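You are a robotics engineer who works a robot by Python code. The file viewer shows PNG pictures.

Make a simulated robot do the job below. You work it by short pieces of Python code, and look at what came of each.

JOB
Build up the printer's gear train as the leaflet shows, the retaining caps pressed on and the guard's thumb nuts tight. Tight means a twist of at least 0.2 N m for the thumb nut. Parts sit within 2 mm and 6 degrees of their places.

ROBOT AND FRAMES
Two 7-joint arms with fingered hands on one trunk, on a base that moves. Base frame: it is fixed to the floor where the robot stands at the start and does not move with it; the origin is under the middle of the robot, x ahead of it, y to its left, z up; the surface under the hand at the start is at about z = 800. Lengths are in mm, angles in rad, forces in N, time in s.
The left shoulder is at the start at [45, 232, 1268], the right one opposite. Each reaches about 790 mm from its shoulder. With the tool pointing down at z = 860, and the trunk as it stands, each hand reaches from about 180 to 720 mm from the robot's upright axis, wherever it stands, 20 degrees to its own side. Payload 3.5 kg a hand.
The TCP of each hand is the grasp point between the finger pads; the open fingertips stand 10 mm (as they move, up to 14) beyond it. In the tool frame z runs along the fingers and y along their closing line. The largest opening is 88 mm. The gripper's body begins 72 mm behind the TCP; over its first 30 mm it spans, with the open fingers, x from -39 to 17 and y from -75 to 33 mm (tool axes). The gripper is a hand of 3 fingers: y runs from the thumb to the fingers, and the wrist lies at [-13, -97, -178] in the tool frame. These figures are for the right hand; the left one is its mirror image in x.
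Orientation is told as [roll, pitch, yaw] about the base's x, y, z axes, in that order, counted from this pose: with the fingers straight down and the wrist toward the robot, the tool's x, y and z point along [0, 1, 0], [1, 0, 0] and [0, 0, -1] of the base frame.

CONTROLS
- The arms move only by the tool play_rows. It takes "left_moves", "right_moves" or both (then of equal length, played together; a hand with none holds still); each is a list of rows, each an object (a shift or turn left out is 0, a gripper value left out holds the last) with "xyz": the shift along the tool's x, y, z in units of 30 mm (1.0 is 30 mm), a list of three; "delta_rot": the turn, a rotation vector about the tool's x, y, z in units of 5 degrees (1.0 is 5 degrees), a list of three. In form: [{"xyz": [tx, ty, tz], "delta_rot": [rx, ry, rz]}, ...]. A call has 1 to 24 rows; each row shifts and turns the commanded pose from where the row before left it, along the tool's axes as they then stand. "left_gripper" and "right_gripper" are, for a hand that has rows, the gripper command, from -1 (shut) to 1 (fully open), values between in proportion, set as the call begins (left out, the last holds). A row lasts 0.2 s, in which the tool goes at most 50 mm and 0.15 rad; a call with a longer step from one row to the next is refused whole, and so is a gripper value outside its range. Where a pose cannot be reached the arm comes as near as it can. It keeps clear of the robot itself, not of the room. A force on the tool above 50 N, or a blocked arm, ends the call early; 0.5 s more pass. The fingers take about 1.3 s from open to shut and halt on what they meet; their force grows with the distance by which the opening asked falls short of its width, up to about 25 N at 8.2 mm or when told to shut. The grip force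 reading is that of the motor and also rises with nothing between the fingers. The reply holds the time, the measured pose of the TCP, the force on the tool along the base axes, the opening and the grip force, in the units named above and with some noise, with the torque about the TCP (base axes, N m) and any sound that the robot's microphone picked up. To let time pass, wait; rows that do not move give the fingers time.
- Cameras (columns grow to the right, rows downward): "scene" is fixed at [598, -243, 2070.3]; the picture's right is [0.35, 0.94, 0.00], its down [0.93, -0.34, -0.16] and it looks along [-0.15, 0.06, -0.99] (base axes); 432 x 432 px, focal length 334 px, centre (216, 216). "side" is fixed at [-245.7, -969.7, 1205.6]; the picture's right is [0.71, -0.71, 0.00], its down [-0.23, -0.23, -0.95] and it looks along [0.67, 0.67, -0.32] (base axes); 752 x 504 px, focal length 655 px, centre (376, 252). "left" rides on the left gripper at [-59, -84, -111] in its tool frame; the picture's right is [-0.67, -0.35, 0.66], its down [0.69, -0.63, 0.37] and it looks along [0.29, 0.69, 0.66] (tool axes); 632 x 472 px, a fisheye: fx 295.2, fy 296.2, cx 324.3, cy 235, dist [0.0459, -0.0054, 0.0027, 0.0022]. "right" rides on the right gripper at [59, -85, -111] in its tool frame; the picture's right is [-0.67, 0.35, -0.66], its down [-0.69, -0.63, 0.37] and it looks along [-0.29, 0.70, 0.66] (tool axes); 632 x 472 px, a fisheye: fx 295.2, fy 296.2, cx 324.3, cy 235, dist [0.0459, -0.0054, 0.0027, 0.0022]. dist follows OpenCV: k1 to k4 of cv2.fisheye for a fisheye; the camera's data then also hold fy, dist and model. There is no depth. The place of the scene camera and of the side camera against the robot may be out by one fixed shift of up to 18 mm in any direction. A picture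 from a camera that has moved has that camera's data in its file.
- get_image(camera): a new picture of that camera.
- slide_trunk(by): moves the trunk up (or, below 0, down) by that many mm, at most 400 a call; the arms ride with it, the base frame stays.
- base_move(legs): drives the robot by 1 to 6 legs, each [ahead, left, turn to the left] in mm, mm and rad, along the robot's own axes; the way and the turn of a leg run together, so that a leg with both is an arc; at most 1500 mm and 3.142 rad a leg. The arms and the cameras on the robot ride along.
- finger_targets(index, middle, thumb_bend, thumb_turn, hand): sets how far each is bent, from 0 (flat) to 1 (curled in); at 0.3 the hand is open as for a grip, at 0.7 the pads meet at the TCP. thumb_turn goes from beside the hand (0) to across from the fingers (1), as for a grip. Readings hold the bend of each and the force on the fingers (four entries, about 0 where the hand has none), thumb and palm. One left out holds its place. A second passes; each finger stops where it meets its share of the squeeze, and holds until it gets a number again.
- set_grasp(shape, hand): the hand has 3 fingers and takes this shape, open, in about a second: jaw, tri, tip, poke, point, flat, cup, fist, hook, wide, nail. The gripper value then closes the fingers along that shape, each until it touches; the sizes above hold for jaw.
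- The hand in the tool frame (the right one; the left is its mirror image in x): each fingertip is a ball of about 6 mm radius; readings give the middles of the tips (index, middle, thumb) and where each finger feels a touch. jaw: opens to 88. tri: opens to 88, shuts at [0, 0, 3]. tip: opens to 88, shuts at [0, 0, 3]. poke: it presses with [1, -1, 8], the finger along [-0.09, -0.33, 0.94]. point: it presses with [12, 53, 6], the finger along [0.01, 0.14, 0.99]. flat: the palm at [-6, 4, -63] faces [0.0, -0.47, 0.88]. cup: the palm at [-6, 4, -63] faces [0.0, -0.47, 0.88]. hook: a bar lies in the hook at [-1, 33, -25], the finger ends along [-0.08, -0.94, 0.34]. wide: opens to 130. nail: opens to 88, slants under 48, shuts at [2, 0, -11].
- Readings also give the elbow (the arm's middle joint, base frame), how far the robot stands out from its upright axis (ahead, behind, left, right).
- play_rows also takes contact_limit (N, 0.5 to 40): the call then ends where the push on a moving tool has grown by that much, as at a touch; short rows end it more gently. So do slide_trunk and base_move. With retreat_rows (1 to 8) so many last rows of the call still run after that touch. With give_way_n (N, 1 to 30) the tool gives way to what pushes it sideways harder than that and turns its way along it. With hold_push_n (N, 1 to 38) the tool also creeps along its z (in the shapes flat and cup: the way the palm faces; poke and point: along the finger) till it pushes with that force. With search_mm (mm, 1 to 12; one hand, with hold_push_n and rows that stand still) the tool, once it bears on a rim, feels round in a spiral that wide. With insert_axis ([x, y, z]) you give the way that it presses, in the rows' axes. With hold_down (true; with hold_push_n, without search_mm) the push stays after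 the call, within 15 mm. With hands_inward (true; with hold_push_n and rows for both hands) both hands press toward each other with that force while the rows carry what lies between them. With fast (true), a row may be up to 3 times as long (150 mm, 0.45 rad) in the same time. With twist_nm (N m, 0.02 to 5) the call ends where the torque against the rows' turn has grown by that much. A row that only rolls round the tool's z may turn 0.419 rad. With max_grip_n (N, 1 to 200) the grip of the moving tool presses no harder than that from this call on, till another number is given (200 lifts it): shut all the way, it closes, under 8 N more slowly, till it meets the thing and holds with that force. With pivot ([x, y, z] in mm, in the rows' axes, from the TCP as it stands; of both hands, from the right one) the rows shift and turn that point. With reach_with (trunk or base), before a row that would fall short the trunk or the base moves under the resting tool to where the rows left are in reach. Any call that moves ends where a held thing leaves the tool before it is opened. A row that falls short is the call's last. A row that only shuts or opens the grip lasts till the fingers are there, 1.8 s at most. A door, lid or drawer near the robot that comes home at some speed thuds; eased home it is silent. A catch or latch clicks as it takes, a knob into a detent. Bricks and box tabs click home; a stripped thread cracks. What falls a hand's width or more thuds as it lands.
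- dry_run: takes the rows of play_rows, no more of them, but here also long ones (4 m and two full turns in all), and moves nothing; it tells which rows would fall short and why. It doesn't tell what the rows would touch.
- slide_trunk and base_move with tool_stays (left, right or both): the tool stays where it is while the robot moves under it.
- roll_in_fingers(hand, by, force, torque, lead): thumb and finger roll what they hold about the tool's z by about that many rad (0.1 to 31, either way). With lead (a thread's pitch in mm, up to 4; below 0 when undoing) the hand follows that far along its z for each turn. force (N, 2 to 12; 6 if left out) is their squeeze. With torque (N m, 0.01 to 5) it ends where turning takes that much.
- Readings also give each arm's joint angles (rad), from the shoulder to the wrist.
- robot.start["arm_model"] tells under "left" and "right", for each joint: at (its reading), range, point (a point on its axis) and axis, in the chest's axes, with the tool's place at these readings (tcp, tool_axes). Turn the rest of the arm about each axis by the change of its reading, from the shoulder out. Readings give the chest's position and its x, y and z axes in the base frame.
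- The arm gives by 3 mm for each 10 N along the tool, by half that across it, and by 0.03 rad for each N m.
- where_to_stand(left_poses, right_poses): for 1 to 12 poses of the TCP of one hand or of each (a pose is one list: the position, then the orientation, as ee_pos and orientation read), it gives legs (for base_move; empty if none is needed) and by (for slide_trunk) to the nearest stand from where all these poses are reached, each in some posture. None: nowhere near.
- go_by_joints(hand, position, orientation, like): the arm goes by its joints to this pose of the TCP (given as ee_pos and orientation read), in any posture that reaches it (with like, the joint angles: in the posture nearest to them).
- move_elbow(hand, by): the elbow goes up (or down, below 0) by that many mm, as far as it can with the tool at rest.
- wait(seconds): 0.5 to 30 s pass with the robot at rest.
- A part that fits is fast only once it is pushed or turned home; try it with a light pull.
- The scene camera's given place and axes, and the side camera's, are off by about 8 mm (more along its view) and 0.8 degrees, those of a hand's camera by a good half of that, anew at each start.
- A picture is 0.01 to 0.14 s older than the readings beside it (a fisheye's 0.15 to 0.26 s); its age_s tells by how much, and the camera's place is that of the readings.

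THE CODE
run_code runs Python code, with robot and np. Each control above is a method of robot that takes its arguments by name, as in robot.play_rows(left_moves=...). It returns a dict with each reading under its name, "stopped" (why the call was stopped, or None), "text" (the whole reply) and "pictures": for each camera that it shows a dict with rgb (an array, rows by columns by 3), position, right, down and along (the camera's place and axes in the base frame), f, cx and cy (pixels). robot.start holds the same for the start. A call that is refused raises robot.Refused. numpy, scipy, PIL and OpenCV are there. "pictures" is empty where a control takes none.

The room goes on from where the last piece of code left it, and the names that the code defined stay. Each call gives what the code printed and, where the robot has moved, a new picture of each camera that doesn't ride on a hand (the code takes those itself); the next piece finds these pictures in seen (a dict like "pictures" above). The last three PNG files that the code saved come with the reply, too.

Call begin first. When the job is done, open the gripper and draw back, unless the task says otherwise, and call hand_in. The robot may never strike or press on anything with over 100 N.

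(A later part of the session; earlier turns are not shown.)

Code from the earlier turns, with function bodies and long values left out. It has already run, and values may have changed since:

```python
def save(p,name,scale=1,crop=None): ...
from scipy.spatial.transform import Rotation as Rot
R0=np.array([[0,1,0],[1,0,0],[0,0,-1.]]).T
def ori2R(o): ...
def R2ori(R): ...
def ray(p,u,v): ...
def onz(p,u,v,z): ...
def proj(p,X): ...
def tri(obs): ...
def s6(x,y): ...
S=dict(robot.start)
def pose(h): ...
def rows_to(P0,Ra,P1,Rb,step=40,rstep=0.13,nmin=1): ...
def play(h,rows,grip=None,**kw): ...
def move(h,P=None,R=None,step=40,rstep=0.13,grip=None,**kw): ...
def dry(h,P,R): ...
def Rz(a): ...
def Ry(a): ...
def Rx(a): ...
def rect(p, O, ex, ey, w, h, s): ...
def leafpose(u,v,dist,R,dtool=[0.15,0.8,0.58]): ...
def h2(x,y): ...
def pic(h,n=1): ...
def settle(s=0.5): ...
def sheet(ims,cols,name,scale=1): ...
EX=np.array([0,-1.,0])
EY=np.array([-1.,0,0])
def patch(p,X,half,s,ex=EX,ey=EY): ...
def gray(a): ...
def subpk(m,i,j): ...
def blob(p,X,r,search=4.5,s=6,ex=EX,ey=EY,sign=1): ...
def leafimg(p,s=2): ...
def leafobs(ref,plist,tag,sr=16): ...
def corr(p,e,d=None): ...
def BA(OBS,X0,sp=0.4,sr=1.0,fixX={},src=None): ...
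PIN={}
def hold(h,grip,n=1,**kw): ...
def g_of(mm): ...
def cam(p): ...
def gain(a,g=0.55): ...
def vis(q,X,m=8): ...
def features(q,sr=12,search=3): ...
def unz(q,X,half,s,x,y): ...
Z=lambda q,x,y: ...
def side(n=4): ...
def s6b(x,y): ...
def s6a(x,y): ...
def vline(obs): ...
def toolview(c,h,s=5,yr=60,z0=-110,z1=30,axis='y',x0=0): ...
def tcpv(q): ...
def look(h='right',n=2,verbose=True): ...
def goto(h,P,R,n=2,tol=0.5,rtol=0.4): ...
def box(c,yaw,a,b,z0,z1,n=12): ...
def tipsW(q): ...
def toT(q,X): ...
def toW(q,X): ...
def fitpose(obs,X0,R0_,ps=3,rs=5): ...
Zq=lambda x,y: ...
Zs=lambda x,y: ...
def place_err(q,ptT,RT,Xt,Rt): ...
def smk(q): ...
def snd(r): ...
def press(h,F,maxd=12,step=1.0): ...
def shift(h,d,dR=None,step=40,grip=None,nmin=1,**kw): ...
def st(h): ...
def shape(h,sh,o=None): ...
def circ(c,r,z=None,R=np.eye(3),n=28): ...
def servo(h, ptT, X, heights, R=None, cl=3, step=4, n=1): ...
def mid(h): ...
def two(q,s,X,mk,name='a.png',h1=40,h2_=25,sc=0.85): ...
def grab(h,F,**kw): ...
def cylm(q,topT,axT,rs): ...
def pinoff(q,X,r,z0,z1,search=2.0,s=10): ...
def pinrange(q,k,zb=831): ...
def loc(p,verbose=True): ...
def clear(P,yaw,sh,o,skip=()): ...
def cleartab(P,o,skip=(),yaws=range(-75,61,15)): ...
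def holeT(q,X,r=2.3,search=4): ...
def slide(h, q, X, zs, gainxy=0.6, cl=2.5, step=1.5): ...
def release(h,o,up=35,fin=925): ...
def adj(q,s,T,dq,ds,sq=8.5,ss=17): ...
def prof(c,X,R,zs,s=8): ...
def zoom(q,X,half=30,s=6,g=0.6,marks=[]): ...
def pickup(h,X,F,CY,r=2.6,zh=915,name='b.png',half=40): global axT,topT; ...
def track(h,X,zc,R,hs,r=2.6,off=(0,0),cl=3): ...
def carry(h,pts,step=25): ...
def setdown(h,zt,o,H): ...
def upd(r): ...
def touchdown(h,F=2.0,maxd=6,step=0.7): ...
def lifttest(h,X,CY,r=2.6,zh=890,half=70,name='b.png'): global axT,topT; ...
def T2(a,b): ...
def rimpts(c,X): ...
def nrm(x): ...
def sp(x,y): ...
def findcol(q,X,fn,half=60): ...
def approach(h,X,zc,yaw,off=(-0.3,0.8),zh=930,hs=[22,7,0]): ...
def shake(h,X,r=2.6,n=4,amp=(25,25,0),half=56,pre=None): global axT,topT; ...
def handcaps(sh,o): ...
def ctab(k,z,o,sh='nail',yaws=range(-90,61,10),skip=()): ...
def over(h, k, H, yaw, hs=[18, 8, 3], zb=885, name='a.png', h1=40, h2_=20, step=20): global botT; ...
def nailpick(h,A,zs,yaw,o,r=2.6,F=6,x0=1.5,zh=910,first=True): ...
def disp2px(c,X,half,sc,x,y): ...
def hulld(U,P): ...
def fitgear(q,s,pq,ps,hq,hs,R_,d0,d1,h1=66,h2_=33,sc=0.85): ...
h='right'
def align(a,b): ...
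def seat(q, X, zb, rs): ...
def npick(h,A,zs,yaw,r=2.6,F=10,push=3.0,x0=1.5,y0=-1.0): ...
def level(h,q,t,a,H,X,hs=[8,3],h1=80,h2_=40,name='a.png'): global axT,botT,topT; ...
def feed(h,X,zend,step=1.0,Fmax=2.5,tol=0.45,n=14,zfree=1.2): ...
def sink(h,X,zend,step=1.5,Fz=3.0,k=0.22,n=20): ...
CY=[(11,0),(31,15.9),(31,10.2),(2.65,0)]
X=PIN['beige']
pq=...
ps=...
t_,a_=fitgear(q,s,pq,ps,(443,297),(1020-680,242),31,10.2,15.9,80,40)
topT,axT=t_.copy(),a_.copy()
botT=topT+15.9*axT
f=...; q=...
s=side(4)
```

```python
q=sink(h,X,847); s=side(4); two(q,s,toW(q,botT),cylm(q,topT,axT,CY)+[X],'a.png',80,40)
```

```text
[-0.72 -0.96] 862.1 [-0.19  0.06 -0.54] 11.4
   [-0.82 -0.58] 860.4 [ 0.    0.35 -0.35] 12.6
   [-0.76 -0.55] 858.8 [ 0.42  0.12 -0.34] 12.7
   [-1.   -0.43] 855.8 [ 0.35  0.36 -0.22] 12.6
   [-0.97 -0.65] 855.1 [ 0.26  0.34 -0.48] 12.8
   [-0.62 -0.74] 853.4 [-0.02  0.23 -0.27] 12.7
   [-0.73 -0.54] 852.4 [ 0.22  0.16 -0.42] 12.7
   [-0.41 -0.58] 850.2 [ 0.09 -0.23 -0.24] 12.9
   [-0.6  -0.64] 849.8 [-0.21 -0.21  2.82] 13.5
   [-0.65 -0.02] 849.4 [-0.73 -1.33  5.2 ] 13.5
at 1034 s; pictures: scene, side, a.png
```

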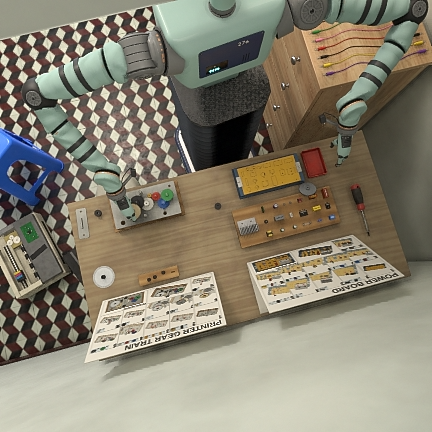

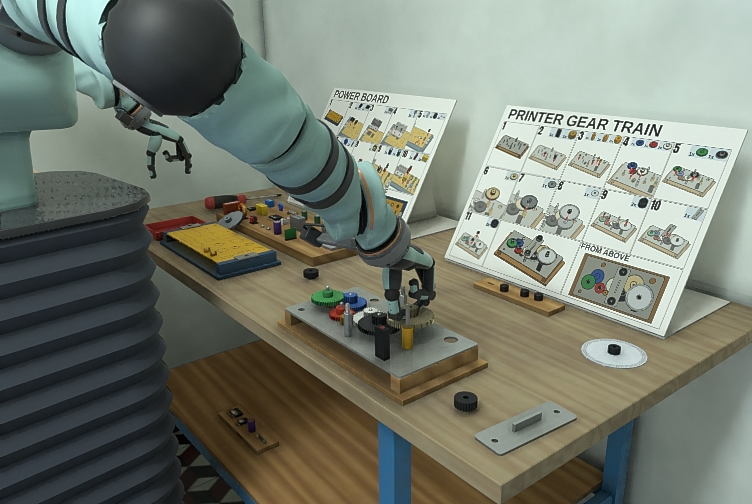

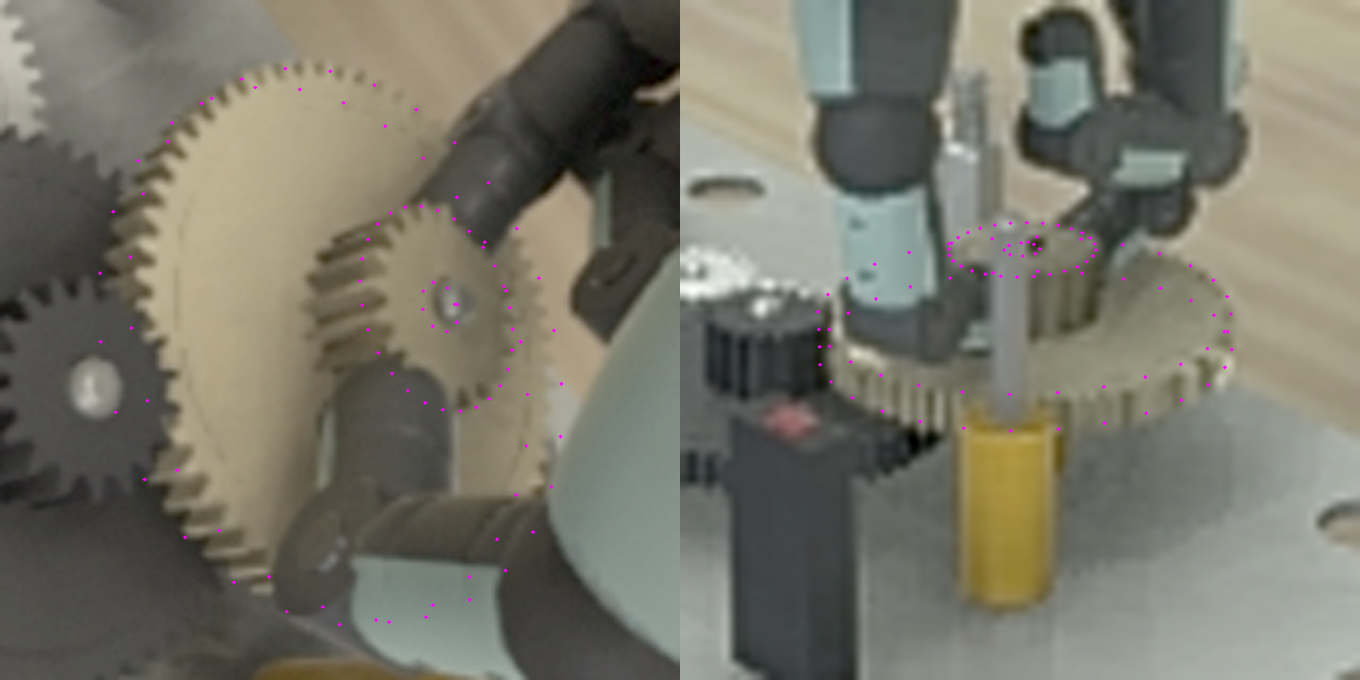

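```python
shift(h,[0,0,0.8]); q=release(h,30,up=45,fin=None)
move(h,[315,-450,945],Rz(0)@R0,step=15); q=look(h,2); s=side(6)
mk=seat(q,PIN['beige'],849,[(31,0),(31,5.7),(11,15.9)])+[PIN['beige']]
two(q,s,PIN['beige']-[0,0,10],mk,'b.png',66,33,0.8)
print(S['left_ee_pos'],S['left_elbow'],S['left_shape'])
```

```text
released 32.6 [-0.09, 0.04, 0.07]
loc n 48 [] pins ['grey'] [-0.01] d [-0.2   0.76 -0.32  0.62  0.52  1.11]
  tcp vis [ 315.05 -448.15  944.6 ] [-0.29 -0.43 -0.19] read [ 315.2 -448.8  945.5]
[401.8, 291.4, 920.5] [142.4, 521.9, 1219.9] tip
at 1042 s; pictures: scene, side, b.png
```

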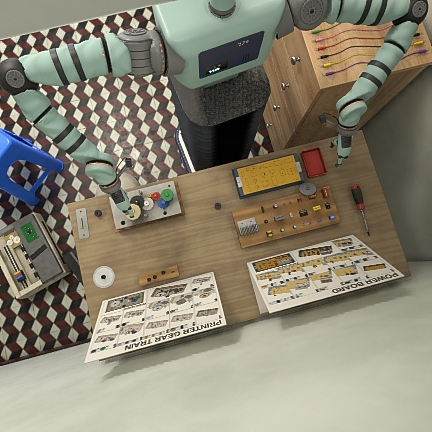

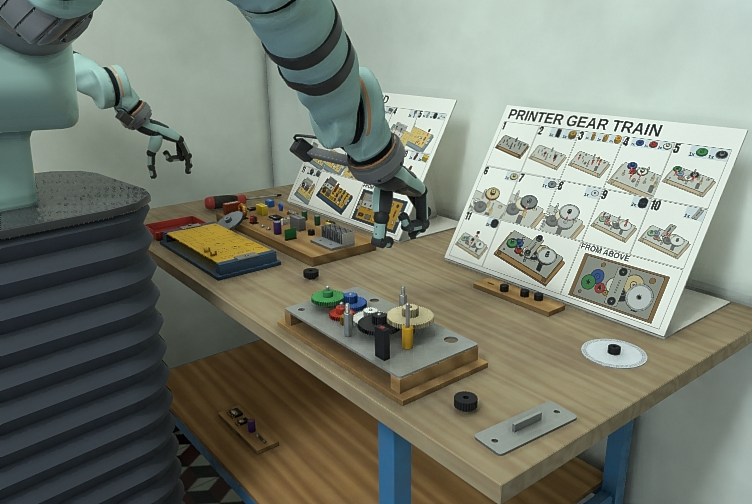

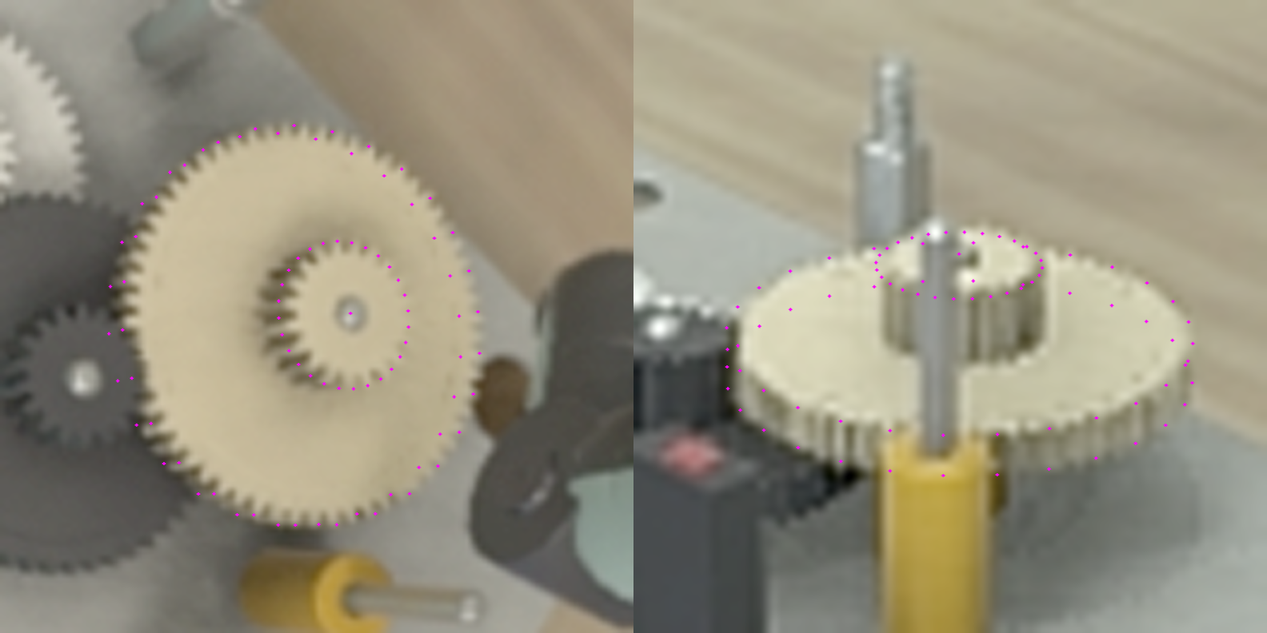

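```python
Gc=np.array([465.2,191.0,821.5]); Gn=np.array([-0.45,0.05,0.89]); Gn/=np.linalg.norm(Gn)
def Rtilt(yaw,n=None):
    n=Gn if n is None else n
    return align([0,0,1],n)@Rz(yaw)@R0
for hh,yaws in(('right',[60,75,84,100]),('left',[-96,-80,-60])):
    for yaw in yaws:
        R=Rtilt(yaw); P=Gc-4*Gn
        po=[list(P)+list(R2ori(R)),list(P+70*Gn)+list(R2ori(R))]
        r=robot.where_to_stand(**{hh+'_poses':[[float(v) for v in p] for p in po]})
        print(hh,yaw,np.degrees(R2ori(R)),r['text'][:200]); print('   ',dry(hh,P+70*Gn,R)[:300].replace('\n',' | '))
ql=look('left',2)
save(gain(ql['rgb'],0.8),'a.png',1.5)
```

```text
right 60 [-24.98 -10.48  62.33] legs: []
by: -200.0
    every row is in reach | right fingertips at the last pose, as now bent (base frame): [[438.0, 213.0, 895.0], [419.0, 189.0, 919.0], [418.0, 176.0, 887.0]]
right 75 [-26.7   -3.91  75.93] legs: []
by: -200.0
    every row is in reach | right fingertips at the last pose, as now bent (base frame): [[433.0, 215.0, 892.0], [421.0, 190.0, 920.0], [423.0, 173.0, 889.0]]
right 84 [-26.96   0.15  83.96] legs: []
by: -200.0
    every row is in reach | right fingertips at the last pose, as now bent (base frame): [[430.0, 215.0, 891.0], [422.0, 191.0, 921.0], [426.0, 172.0, 891.0]]
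right 100 [-26.02   7.33  98.3 ] legs: []
by: -200.0
    every row is in reach | right fingertips at the last pose, as now bent (base frame): [[425.0, 215.0, 889.0], [423.0, 193.0, 921.0], [431.0, 173.0, 894.0]]
left -96 [ 26.96  -0.15 -96.04] legs: []
by: 0.0
    every row is in reach | left fingertips at the last pose, as now bent (base frame): [[433.0, 159.0, 878.0], [424.0, 198.0, 919.0], [440.0, 231.0, 878.0]]
left -80 [ 26.02  -7.33 -81.7 ] legs: []
by: 0.0
    every row is in reach | left fingertips at the last pose, as now bent (base frame): [[442.0, 159.0, 883.0], [423.0, 200.0, 918.0], [431.0, 230.0, 874.0]]
left -60 [ 22.28 -15.59 -63.09] legs: []
by: 0.0
    every row is in reach | left fingertips at the last pose, as now bent (base frame): [[452.0, 164.0, 888.0], [422.0, 202.0, 918.0], [420.0, 225.0, 868.0]]
loc n 0 [] pins [] [] d [0. 0. 0. 0. 0. 0.]
  tcp vis [401.53 291.17 920.41] [ 0.07  0.08 -9.98] read [401.8 291.3 920.5]
at 1042 s; pictures: scene, side, a.png
```

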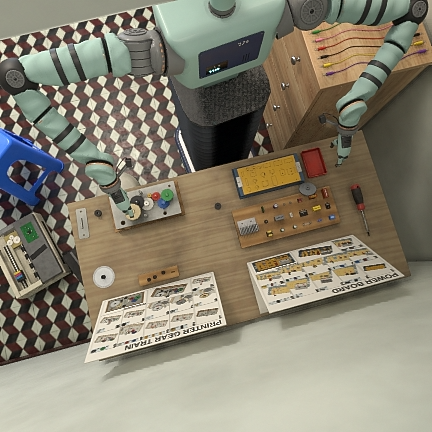

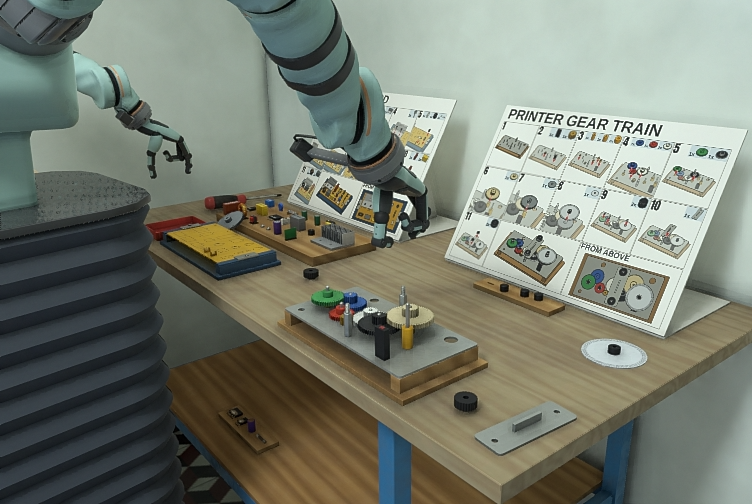

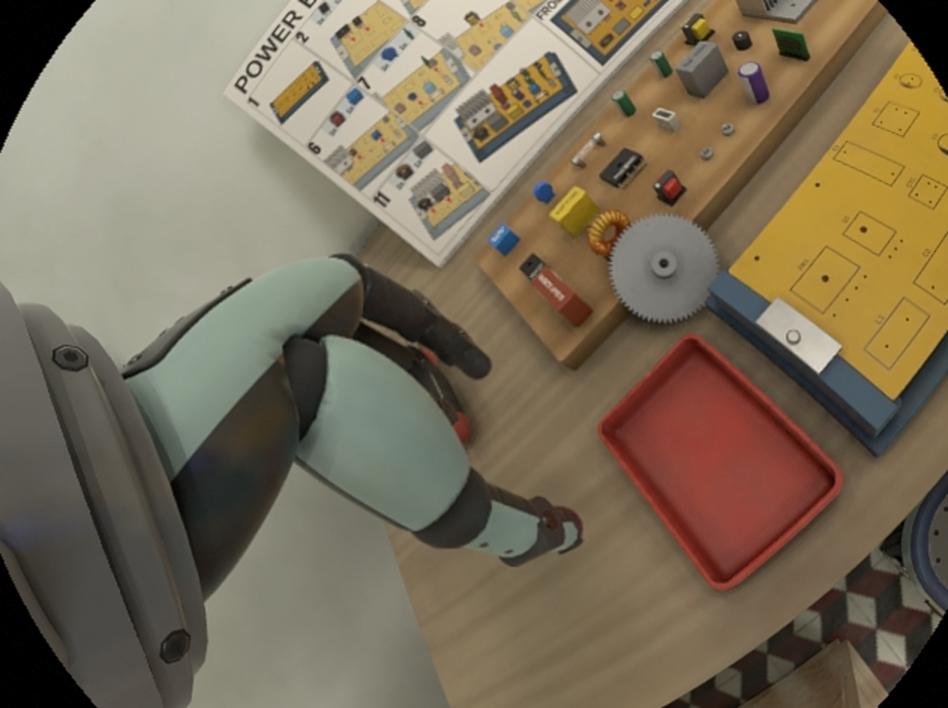

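```python
print(dry('left',[400,345,950],Rz(-25)@R0).split('\n')[0])
move('left',[400,345,950],Rz(-25)@R0,step=20); print(S['left_elbow'])
def dryway(h,wps):
    P0,Ra=pose(h); rows=[]
    for P,R in wps:
        rows+=rows_to(P0,Ra,np.array(P,float),R,1e9,1e9,max(1,24//len(wps))); P0,Ra=np.array(P,float),R
    return robot.dry_run(**{h+'_moves':rows})['text']
Rg=Rtilt(84)
print(dryway('right',[([380,-250,950],Rz(30)@R0),([420,0,940],Rz(70)@R0),(Gc+80*Gn,Rg),(Gc-10*Gn,Rg)]))
ql=look('left',3,False); Xh=np.array([461.7,191.1,828.9])
Rq=align([0,0,1],Gn)
mk=[circ(Gc,33,R=Rq),circ(Xh,7.3,R=Rq),Xh]
save(zoom(ql,Gc,80,6,marks=mk),'a.png')
```

```text
every row is in reach
[109.4, 531.0, 1282.1]
every row is in reach
right fingertips at the last pose, as now bent (base frame): [[464.0, 212.0, 823.0], [456.0, 187.0, 852.0], [460.0, 169.0, 823.0]]
at 1044 s; pictures: scene, side, a.png
```

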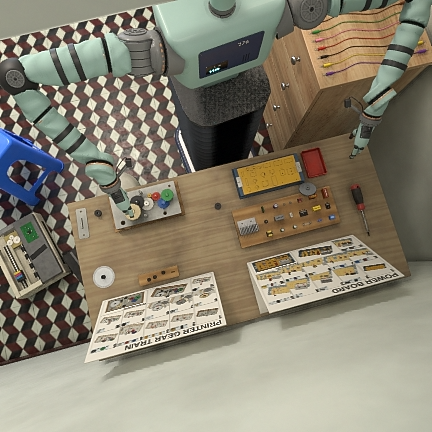

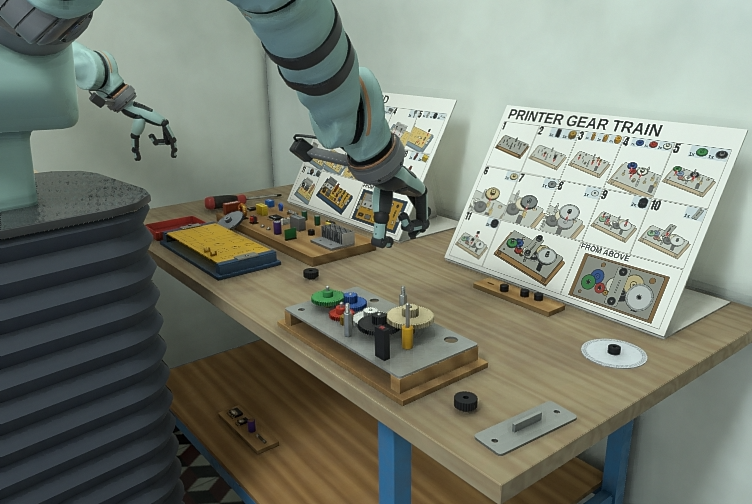

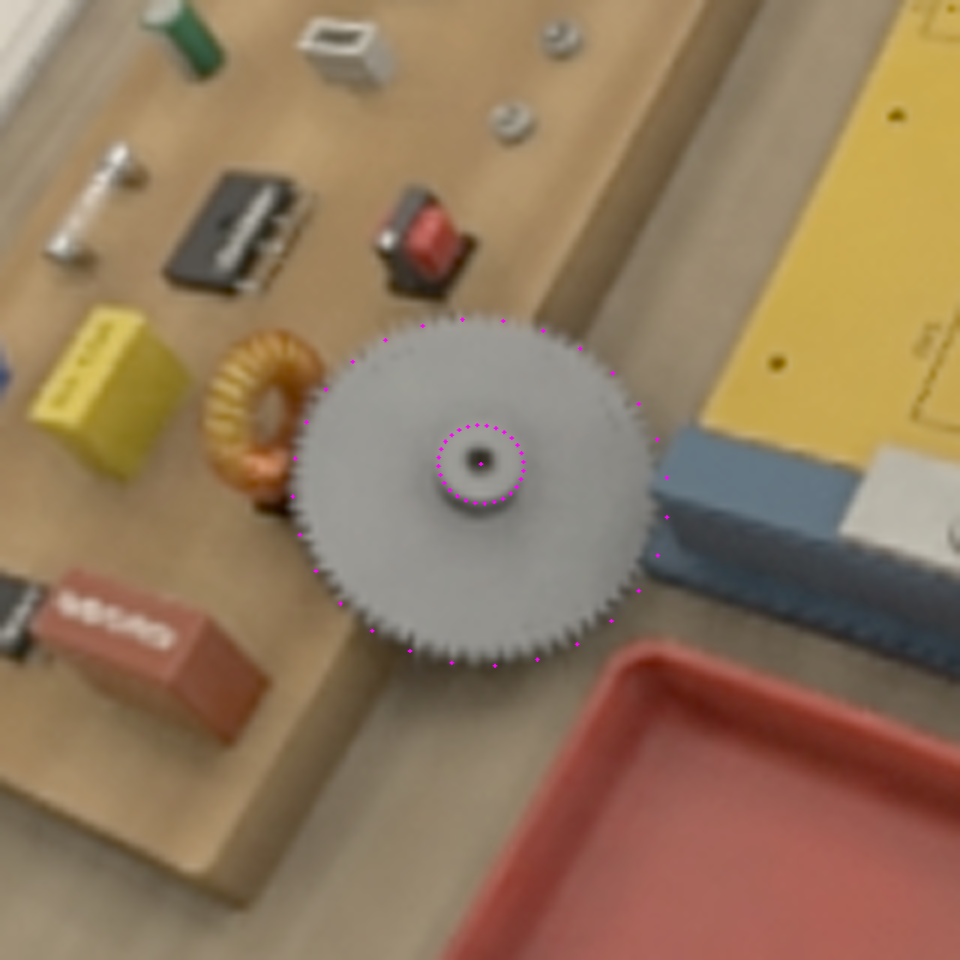

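```python
h='right'; hold(h,g_of(26),3)
for P,R in [([380,-250,960],Rz(30)@R0),([420,0,950],Rz(70)@R0),(Gc+85*Gn,Rg)]:
    r=move(h,P,R,step=25,rstep=0.1); print(S[h+'_ee_pos'],S[h+'_elbow'],S[h+'_wrist_force']); assert not r['stopped']
q=look(h,2); ql=look('left',2,False)
sheet([zoom(q,Gc,80,5,marks=mk),zoom(ql,Gc,80,5,marks=mk)],2,'a.png'); print(np.round(S[h+'_joints'],2) if h+'_joints' in S else [k for k in S if 'joint' in k])
```

```text
[380.3, -249.7, 958.3] [110.5, -523.6, 1170.2] [0.3, 0.1, -1.0]
[418.7, -0.4, 952.2] [276.9, -356.7, 1100.5] [-0.5, 0.5, -0.2]
[427.0, 194.1, 900.1] [281.5, -176.7, 1077.9] [-0.1, 0.1, 0.0]
loc n 0 [] pins [] [] d [0. 0. 0. 0. 0. 0.]
  tcp vis [426.83 194.59 899.1 ] [-27.07  -0.03  84.15] read [426.7 194.3 898.7]
['left_joint angles', 'right_joint angles', "right joints allow a turn about the tool's z of", "left joints allow a turn about the tool's z of"]
at 1054 s; pictures: scene, side, a.png
```

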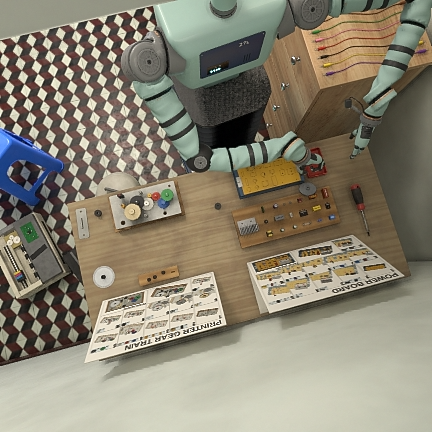

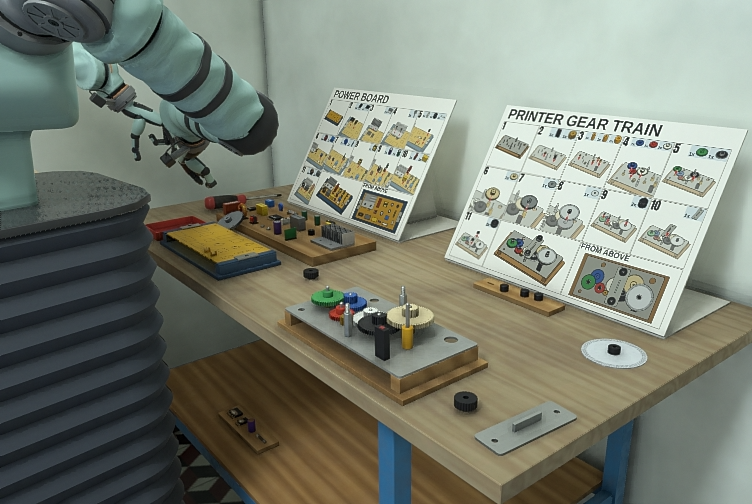

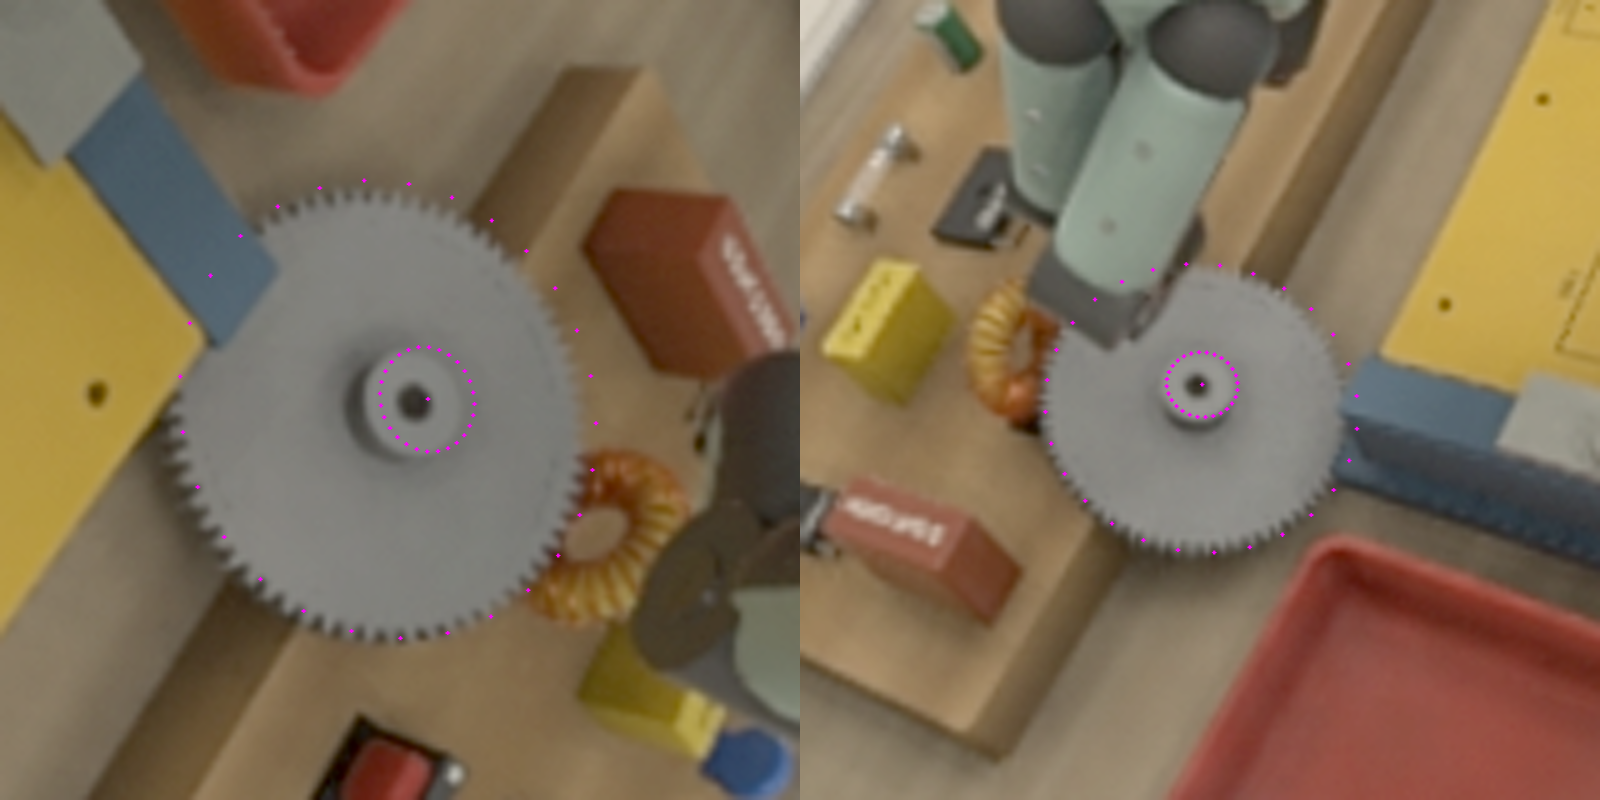

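```python
gx=Rq@EX; gy=Rq@EY
def hg(c,X,search=4):
    b=blob(c,X,2.6,search,ex=gx,ey=gy); return b
obs=[]; views=[q]
b=hg(q,Xh); obs.append((q,*b[0])); bl=hg(ql,Xh); print(b[2],bl[2])
for d in(55,32):
    r=move(h,Gc+d*Gn-Rg@np.array([1.5,-2,0]),Rg,step=8,contact_limit=4); assert not r['stopped']
    q=look(h,2,False); b=hg(q,b[2]); obs.append((q,*b[0])); views.append(q); print(q['Pv'],b[2],S[h+'_elbow'])
X1,e=tri(obs); X2,e2=tri(obs+[(ql,*bl[0])]); print(X1,e,X2,e2)
Xh2=X1; Gc2=Xh2-8.1*Gn
mk=[circ(Gc2,32.5,R=Rq),circ(Xh2,7.3,R=Rq),Xh2]; ql2=look('left',2,False)
sheet([zoom(q,Gc2,100,4,marks=mk),zoom(ql2,Gc2,80,5,marks=mk)],2,'a.png')
```

```text
[460.37 189.47 828.32] [462.44 191.85 829.23]
[442.48 195.81 871.83] [461.4  189.1  828.86] [276.8, -167.7, 1072.8]
[452.07 195.83 849.61] [461.43 187.91 828.94] [281.1, -157.9, 1082.6]
[459.81 188.26 829.79] [array([0.4, 1.4]), array([-0.7,  0.1]), array([ 0.2, -1.9])] [464.13 190.17 826.24] [array([1.1, 1.4]), array([-0.5,  0.2]), array([-0.3, -1.7]), array([0.3, 0.2])]
at 1058 s; pictures: scene, side, a.png
```

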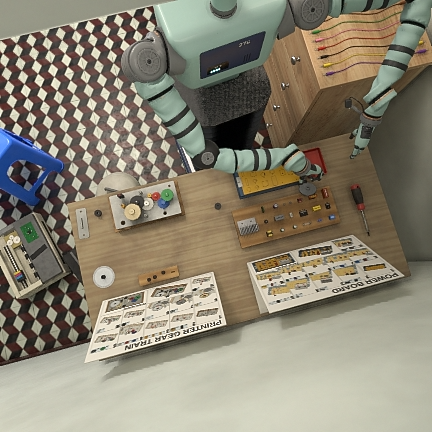

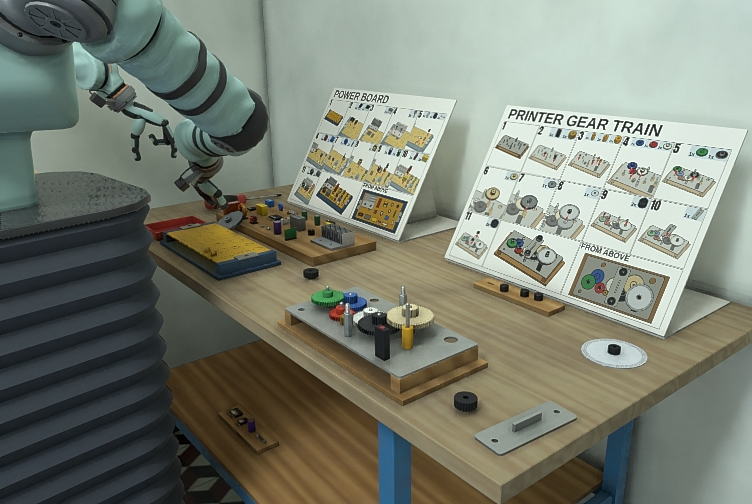

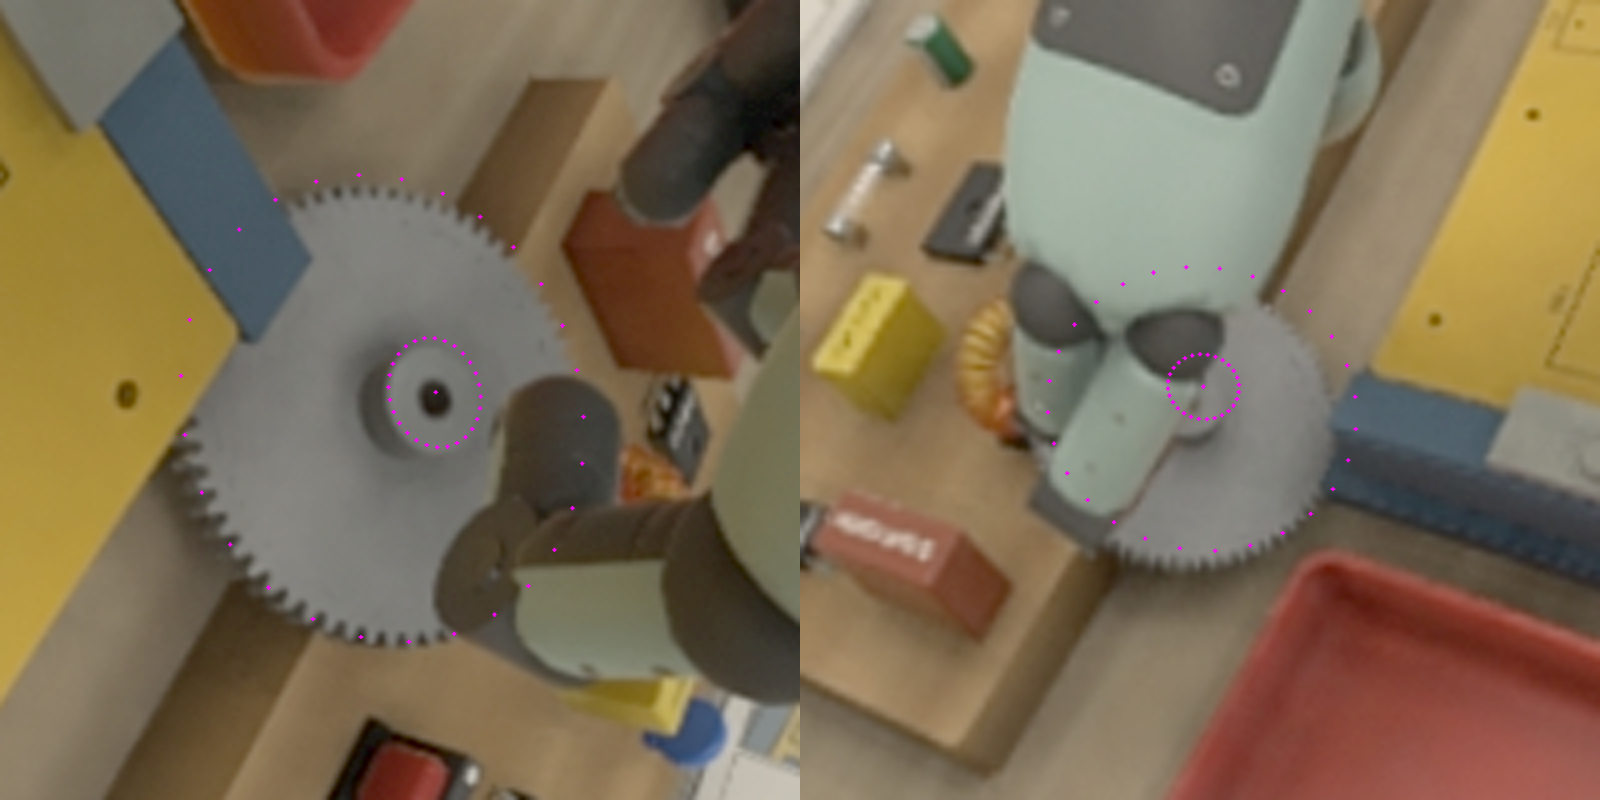

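```python
Xg=np.array([462.0,189.0,828.3])
def trackg(Xg,ds,off=(1.5,-2)):
    q=look(h,1,False)
    for d in ds:
        b=hg(q,Xg,4); Xg=Xg if b is None else b[2]
        tgt=Xg+(d-8.1-3.8)*Gn-Rg@np.array([off[0],off[1],0]); dd=tgt-q['Pv']; dR=Rg@q['Rv'].T
        if np.linalg.norm(Rot.from_matrix(dR).as_rotvec())<0.012: dR=None
        r=shift(h,dd,dR,step=4,contact_limit=3.5); q=look(h,1,False); b=hg(q,Xg,4)
        print(d,None if b is None else toT(q,b[2]),S[h+'_mean force'],S[h+'_finger forces'])
        if r['stopped']: break
    return q,Xg
q,Xg=trackg(Xg,[20,11,5])
Gc2=Xg-8.1*Gn; mk=[circ(Gc2,32.5,R=Rq),circ(Xg,7.3,R=Rq),Xg]; ql2=look('left',2,False)
sheet([zoom(q,Gc2,100,4,marks=mk),zoom(ql2,Gc2,80,5,marks=mk)],2,'a.png',0.8)
```

```text
20 [ 2.48 -1.62  7.56] [0.56, 0.02, 0.25] [0.1, 0.1, 0.0, 0.1, 0.0, 0.0]
11 [ 2.16 -2.01 -0.77] [-0.29, 0.01, -0.11] [0.0, 0.0, 0.0, 0.1, 0.0, 0.0]
5 [ 1.13 -1.23 -6.48] [0.31, -0.25, 0.1] [0.1, 0.1, 0.1, 0.0, 0.0, 0.0]
at 1065 s; pictures: scene, side, a.png
```

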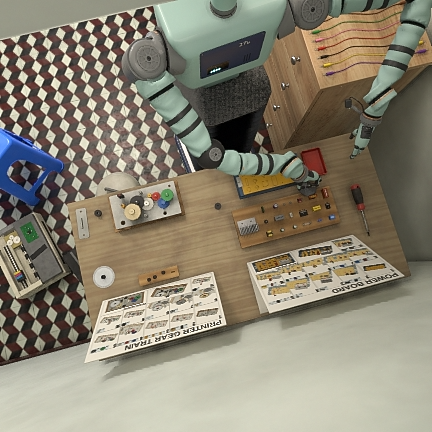

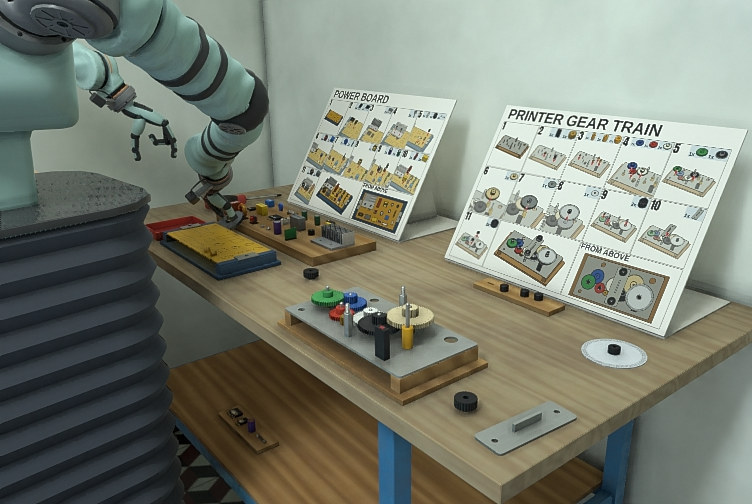

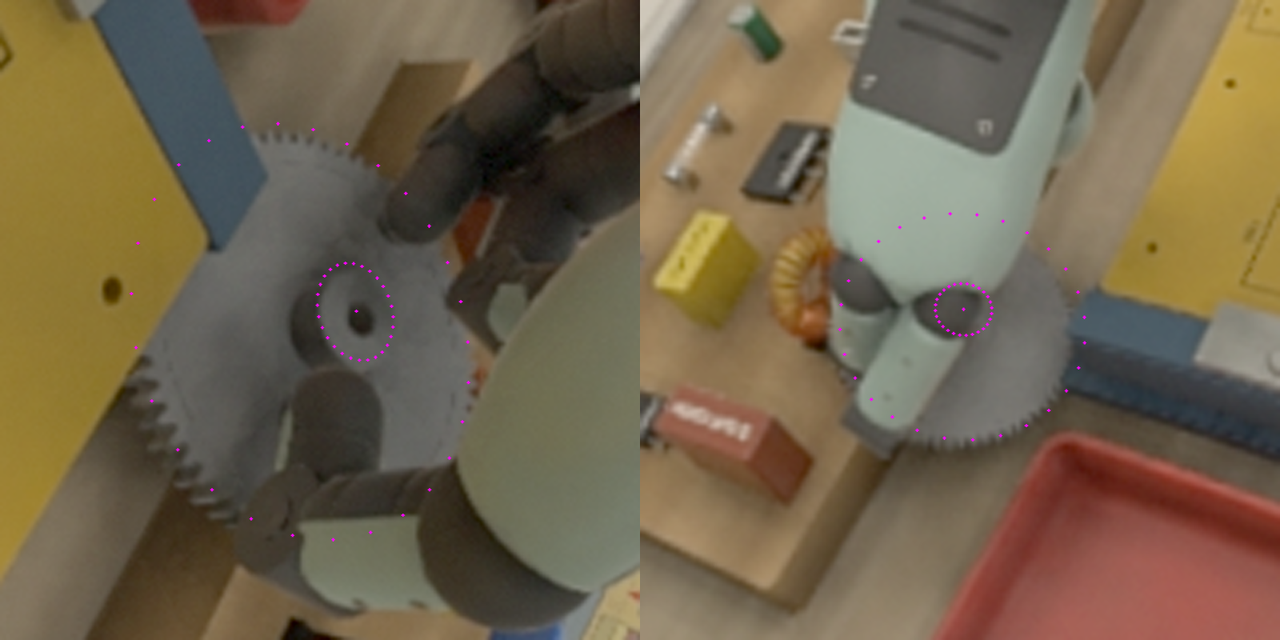

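```python
def holeTool(q,zt,xy,r=2.6,search=4):
    X=toW(q,[xy[0],xy[1],zt]); b=blob(q,X,r,search,ex=q['Rv'][:,0],ey=q['Rv'][:,1]); return None if b is None else toT(q,b[2])
for i in range(12):
    shift(h,-0.8*Gn); settle(); f=np.array(S[h+'_mean force']); print(S[h+'_ee_pos'],f,round(f@Gn,2),S[h+'_finger forces'],S[h+'_touch'])
    if f@Gn>0.9 or max(S[h+'_finger forces'])>0.7: break
q=look(h,2,False); T=holeTool(q,-11.8,(1.5,-2),search=5); print(T,S[h+'_fingertips'])
topT=T; axT=np.array([0,0,1.]); CY=[(7.3,0),(32.5,13.8),(32.5,8.1),(2.65,0)]
save(zoom(q,toW(q,T),100,4,marks=cylm(q,topT,axT,CY)),'a.png')
```

```text
[465.6, 190.8, 821.7] [-0.67 -0.18 -0.31] 0.02 [0.0, 0.0, 0.1, 0.1, 0.1, 0.0] None
[466.7, 189.6, 821.4] [-0.44 -0.11  0.29] 0.45 [0.0, 0.1, 0.0, 0.1, 0.1, 0.0] None
[466.4, 189.5, 820.2] [0.08 0.18 0.1 ] 0.06 [0.0, 0.0, 0.0, 0.1, 0.0, 0.0] None
[467.9, 191.2, 818.6] [ 0.07 -0.13 -0.25] -0.26 [0.0, 0.0, 0.1, 0.0, 0.1, 0.0] None
[467.8, 191.2, 818.6] [ 0.04 -0.25 -0.38] -0.37 [0.0, 0.0, 0.0, 0.1, 0.0, 0.0] None
[468.9, 191.4, 817.9] [-0.29 -0.34 -0.15] -0.02 [0.1, 0.1, 0.1, 0.0, 0.1, 0.1] None
[468.4, 190.2, 816.0] [0.18 0.03 0.12] 0.03 [0.0, 0.1, 0.0, 0.0, 0.0, 0.0] None
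[470.5, 191.0, 816.4] [ 0.13 -0.23  0.27] 0.17 [0.2, 0.1, 0.0, 0.0, 0.0, 0.1] None
[470.0, 190.7, 815.9] [ 0.   -0.11  0.72] 0.64 [1.0, 0.0, 0.1, 0.0, 0.1, 0.0] [[4.0, 16.3, -3.6], None, None]
[  0.06  -1.34 -11.8 ] [[1.3, 18.8, -10.2], [-6.4, -3.1, -38.8], [0.7, -19.5, -11.8]]
at 1074 s; pictures: scene, side, a.png
```

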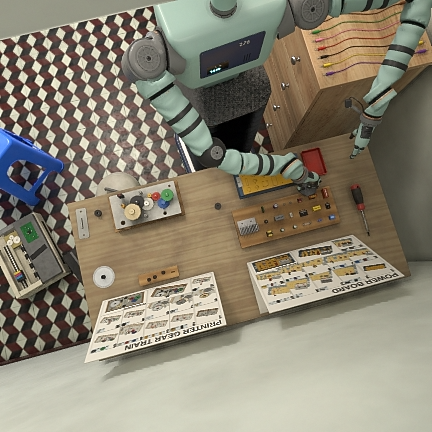

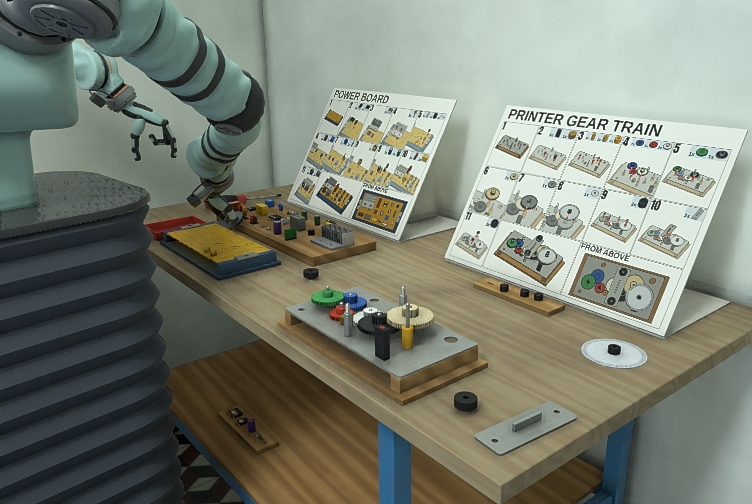

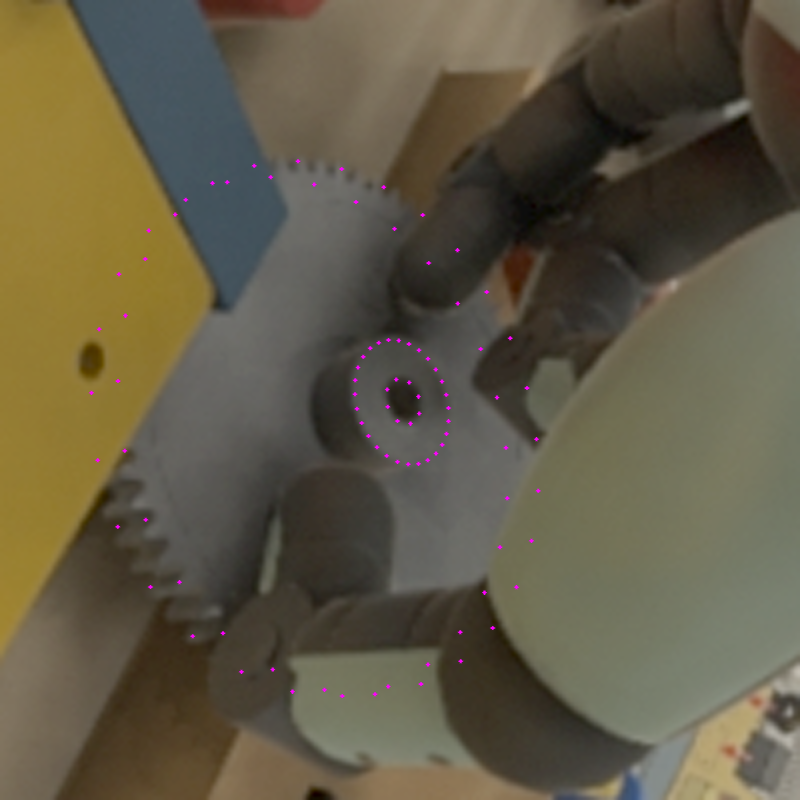

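```python
shift(h,1.0*Gn); shift(h,q['Rv']@np.array([-1.8,0,0])); q=look(h,1,False); print(holeTool(q,-10.8,(1.5,-2)))
for i in range(7):
    shift(h,-0.8*Gn); settle(); f=np.array(S[h+'_mean force']); print(f,round(f@Gn,2),S[h+'_finger forces'],S[h+'_touch'])
    if f@Gn>1.8: break
q=look(h,1,False); T=holeTool(q,-12.2,(1.5,-2)); print(T)
if 0.3<T[0]<3.2:
    hold(h,-1,3,max_grip_n=10,hold_push_n=3.0); settle(1.0); print(S[h+'_opening'],S[h+'_fingertips'],S[h+'_finger forces'],S[h+'_touch'],S[h+'_mean force'])
    q=look(h,2,False); T=holeTool(q,-12.8,(2,-3)); print(T)
topT=T; ql2=look('left',2,False)
sheet([zoom(q,toW(q,T),100,4,marks=cylm(q,topT,axT,CY)),zoom(ql2,Gc2,80,5)],2,'a.png',0.8)
```

```text
[  1.43  -0.09 -10.8 ]
[ 0.21  0.02 -0.14] -0.22 [0.6, 0.0, 0.0, 0.1, 0.0, 0.0] [[4.7, 16.7, -3.7], None, None]
[-0.36  0.02  2.52] 2.41 [2.5, 0.0, 0.0, 0.0, 0.1, 0.0] [[5.4, 16.2, -5.7], None, None]
[  1.77  -1.3  -12.2 ]
8.7 [[3.2, 6.7, -9.1], [-7.5, -2.8, -47.2], [2.2, -14.9, -11.2]] [12.8, 0.1, 0.0, 0.0, 12.7, 0.0] [[0.4, 3.9, -6.0], None, [1.7, -11.1, -8.6]] [-1.84, -0.96, 3.39]
[  2.05  -4.38 -12.8 ]
at 1082 s; pictures: scene, side, a.png
```

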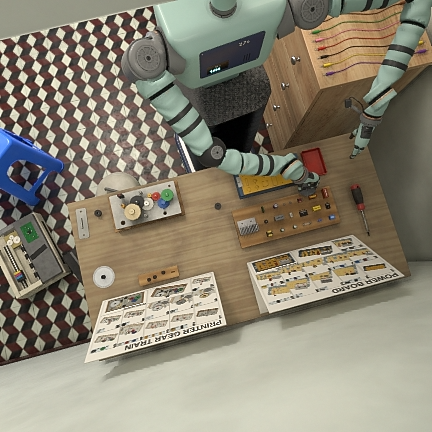

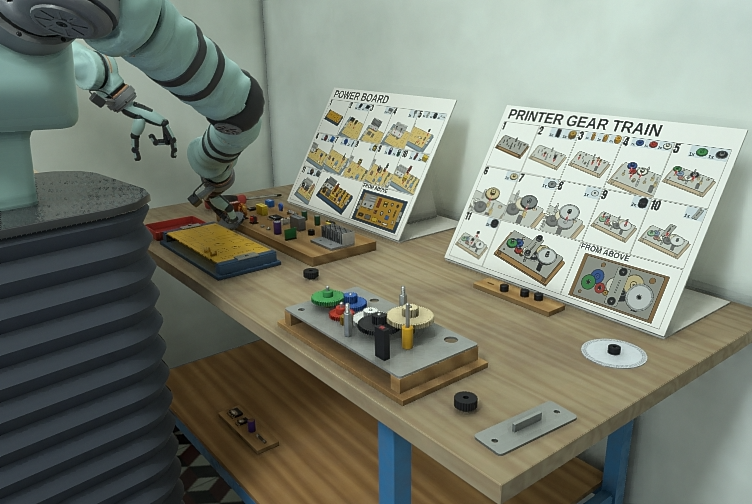

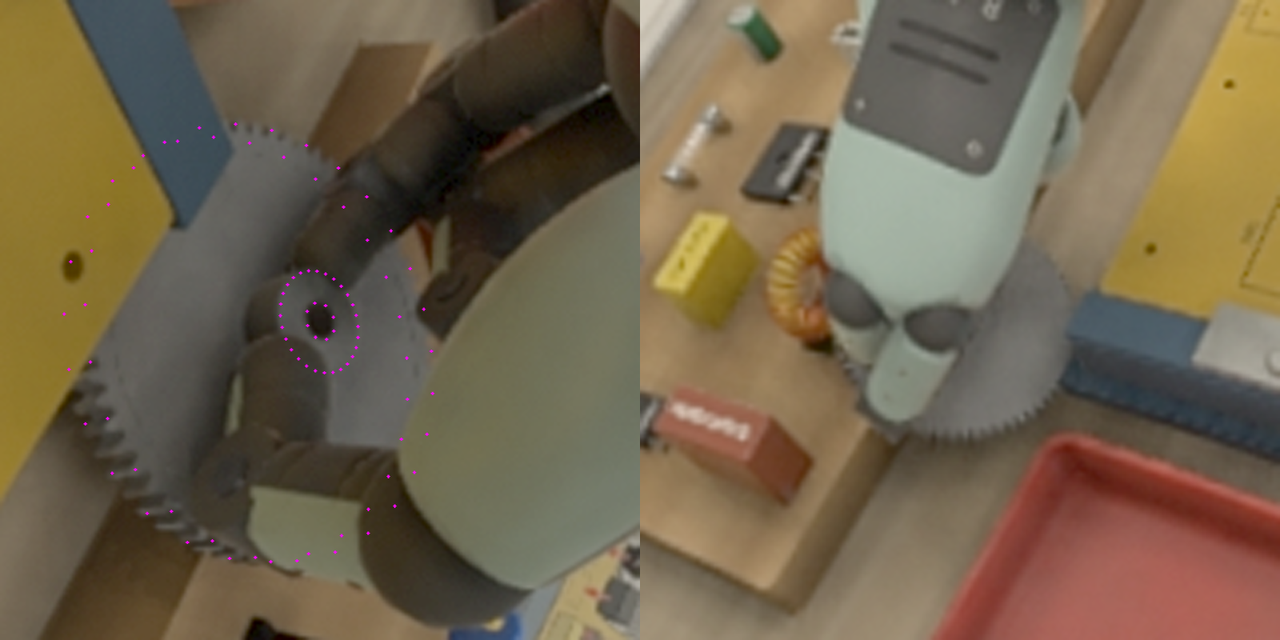

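```python
def chk(zt=None,r=2.6):
    q=look(h,1,False); T=holeTool(q,topT[2],topT[:2],r,3); print('drift',None if T is None else T-topT,S[h+'_finger forces'],S[h+'_fingertips'][0],S[h+'_fingertips'][2],S[h+'_touch'],S[h+'_mean force']); return q
r=shift(h,[-1.2,0,6],step=2); settle(1.0); q=chk(); i1=zoom(q,toW(q,topT),100,3,marks=cylm(q,topT,axT,CY))
settle(3.0); q=chk(); ql2=look('left',1,False)
sheet([i1,zoom(q,toW(q,topT),100,3,marks=cylm(q,topT,axT,CY)),zoom(ql2,Gc2,75,4)],3,'a.png',0.9)
```

```text
drift [ 0.9   0.49 -0.  ] [8.4, 0.0, 0.0, 0.1, 8.8, 0.0] [3.9, 7.3, -9.0] [2.1, -13.4, -11.2] [[1.8, 3.1, -7.6], None, [2.2, -10.0, -9.7]] [0.32, 0.19, -0.36]
drift [ 0.94  0.45 -0.  ] [8.6, 0.0, 0.0, 0.1, 8.8, 0.1] [3.9, 7.3, -9.0] [2.1, -13.4, -11.2] [[1.6, 3.6, -8.1], None, [2.0, -9.5, -9.4]] [0.61, -0.07, -0.19]
at 1088 s; pictures: scene, side, a.png
```

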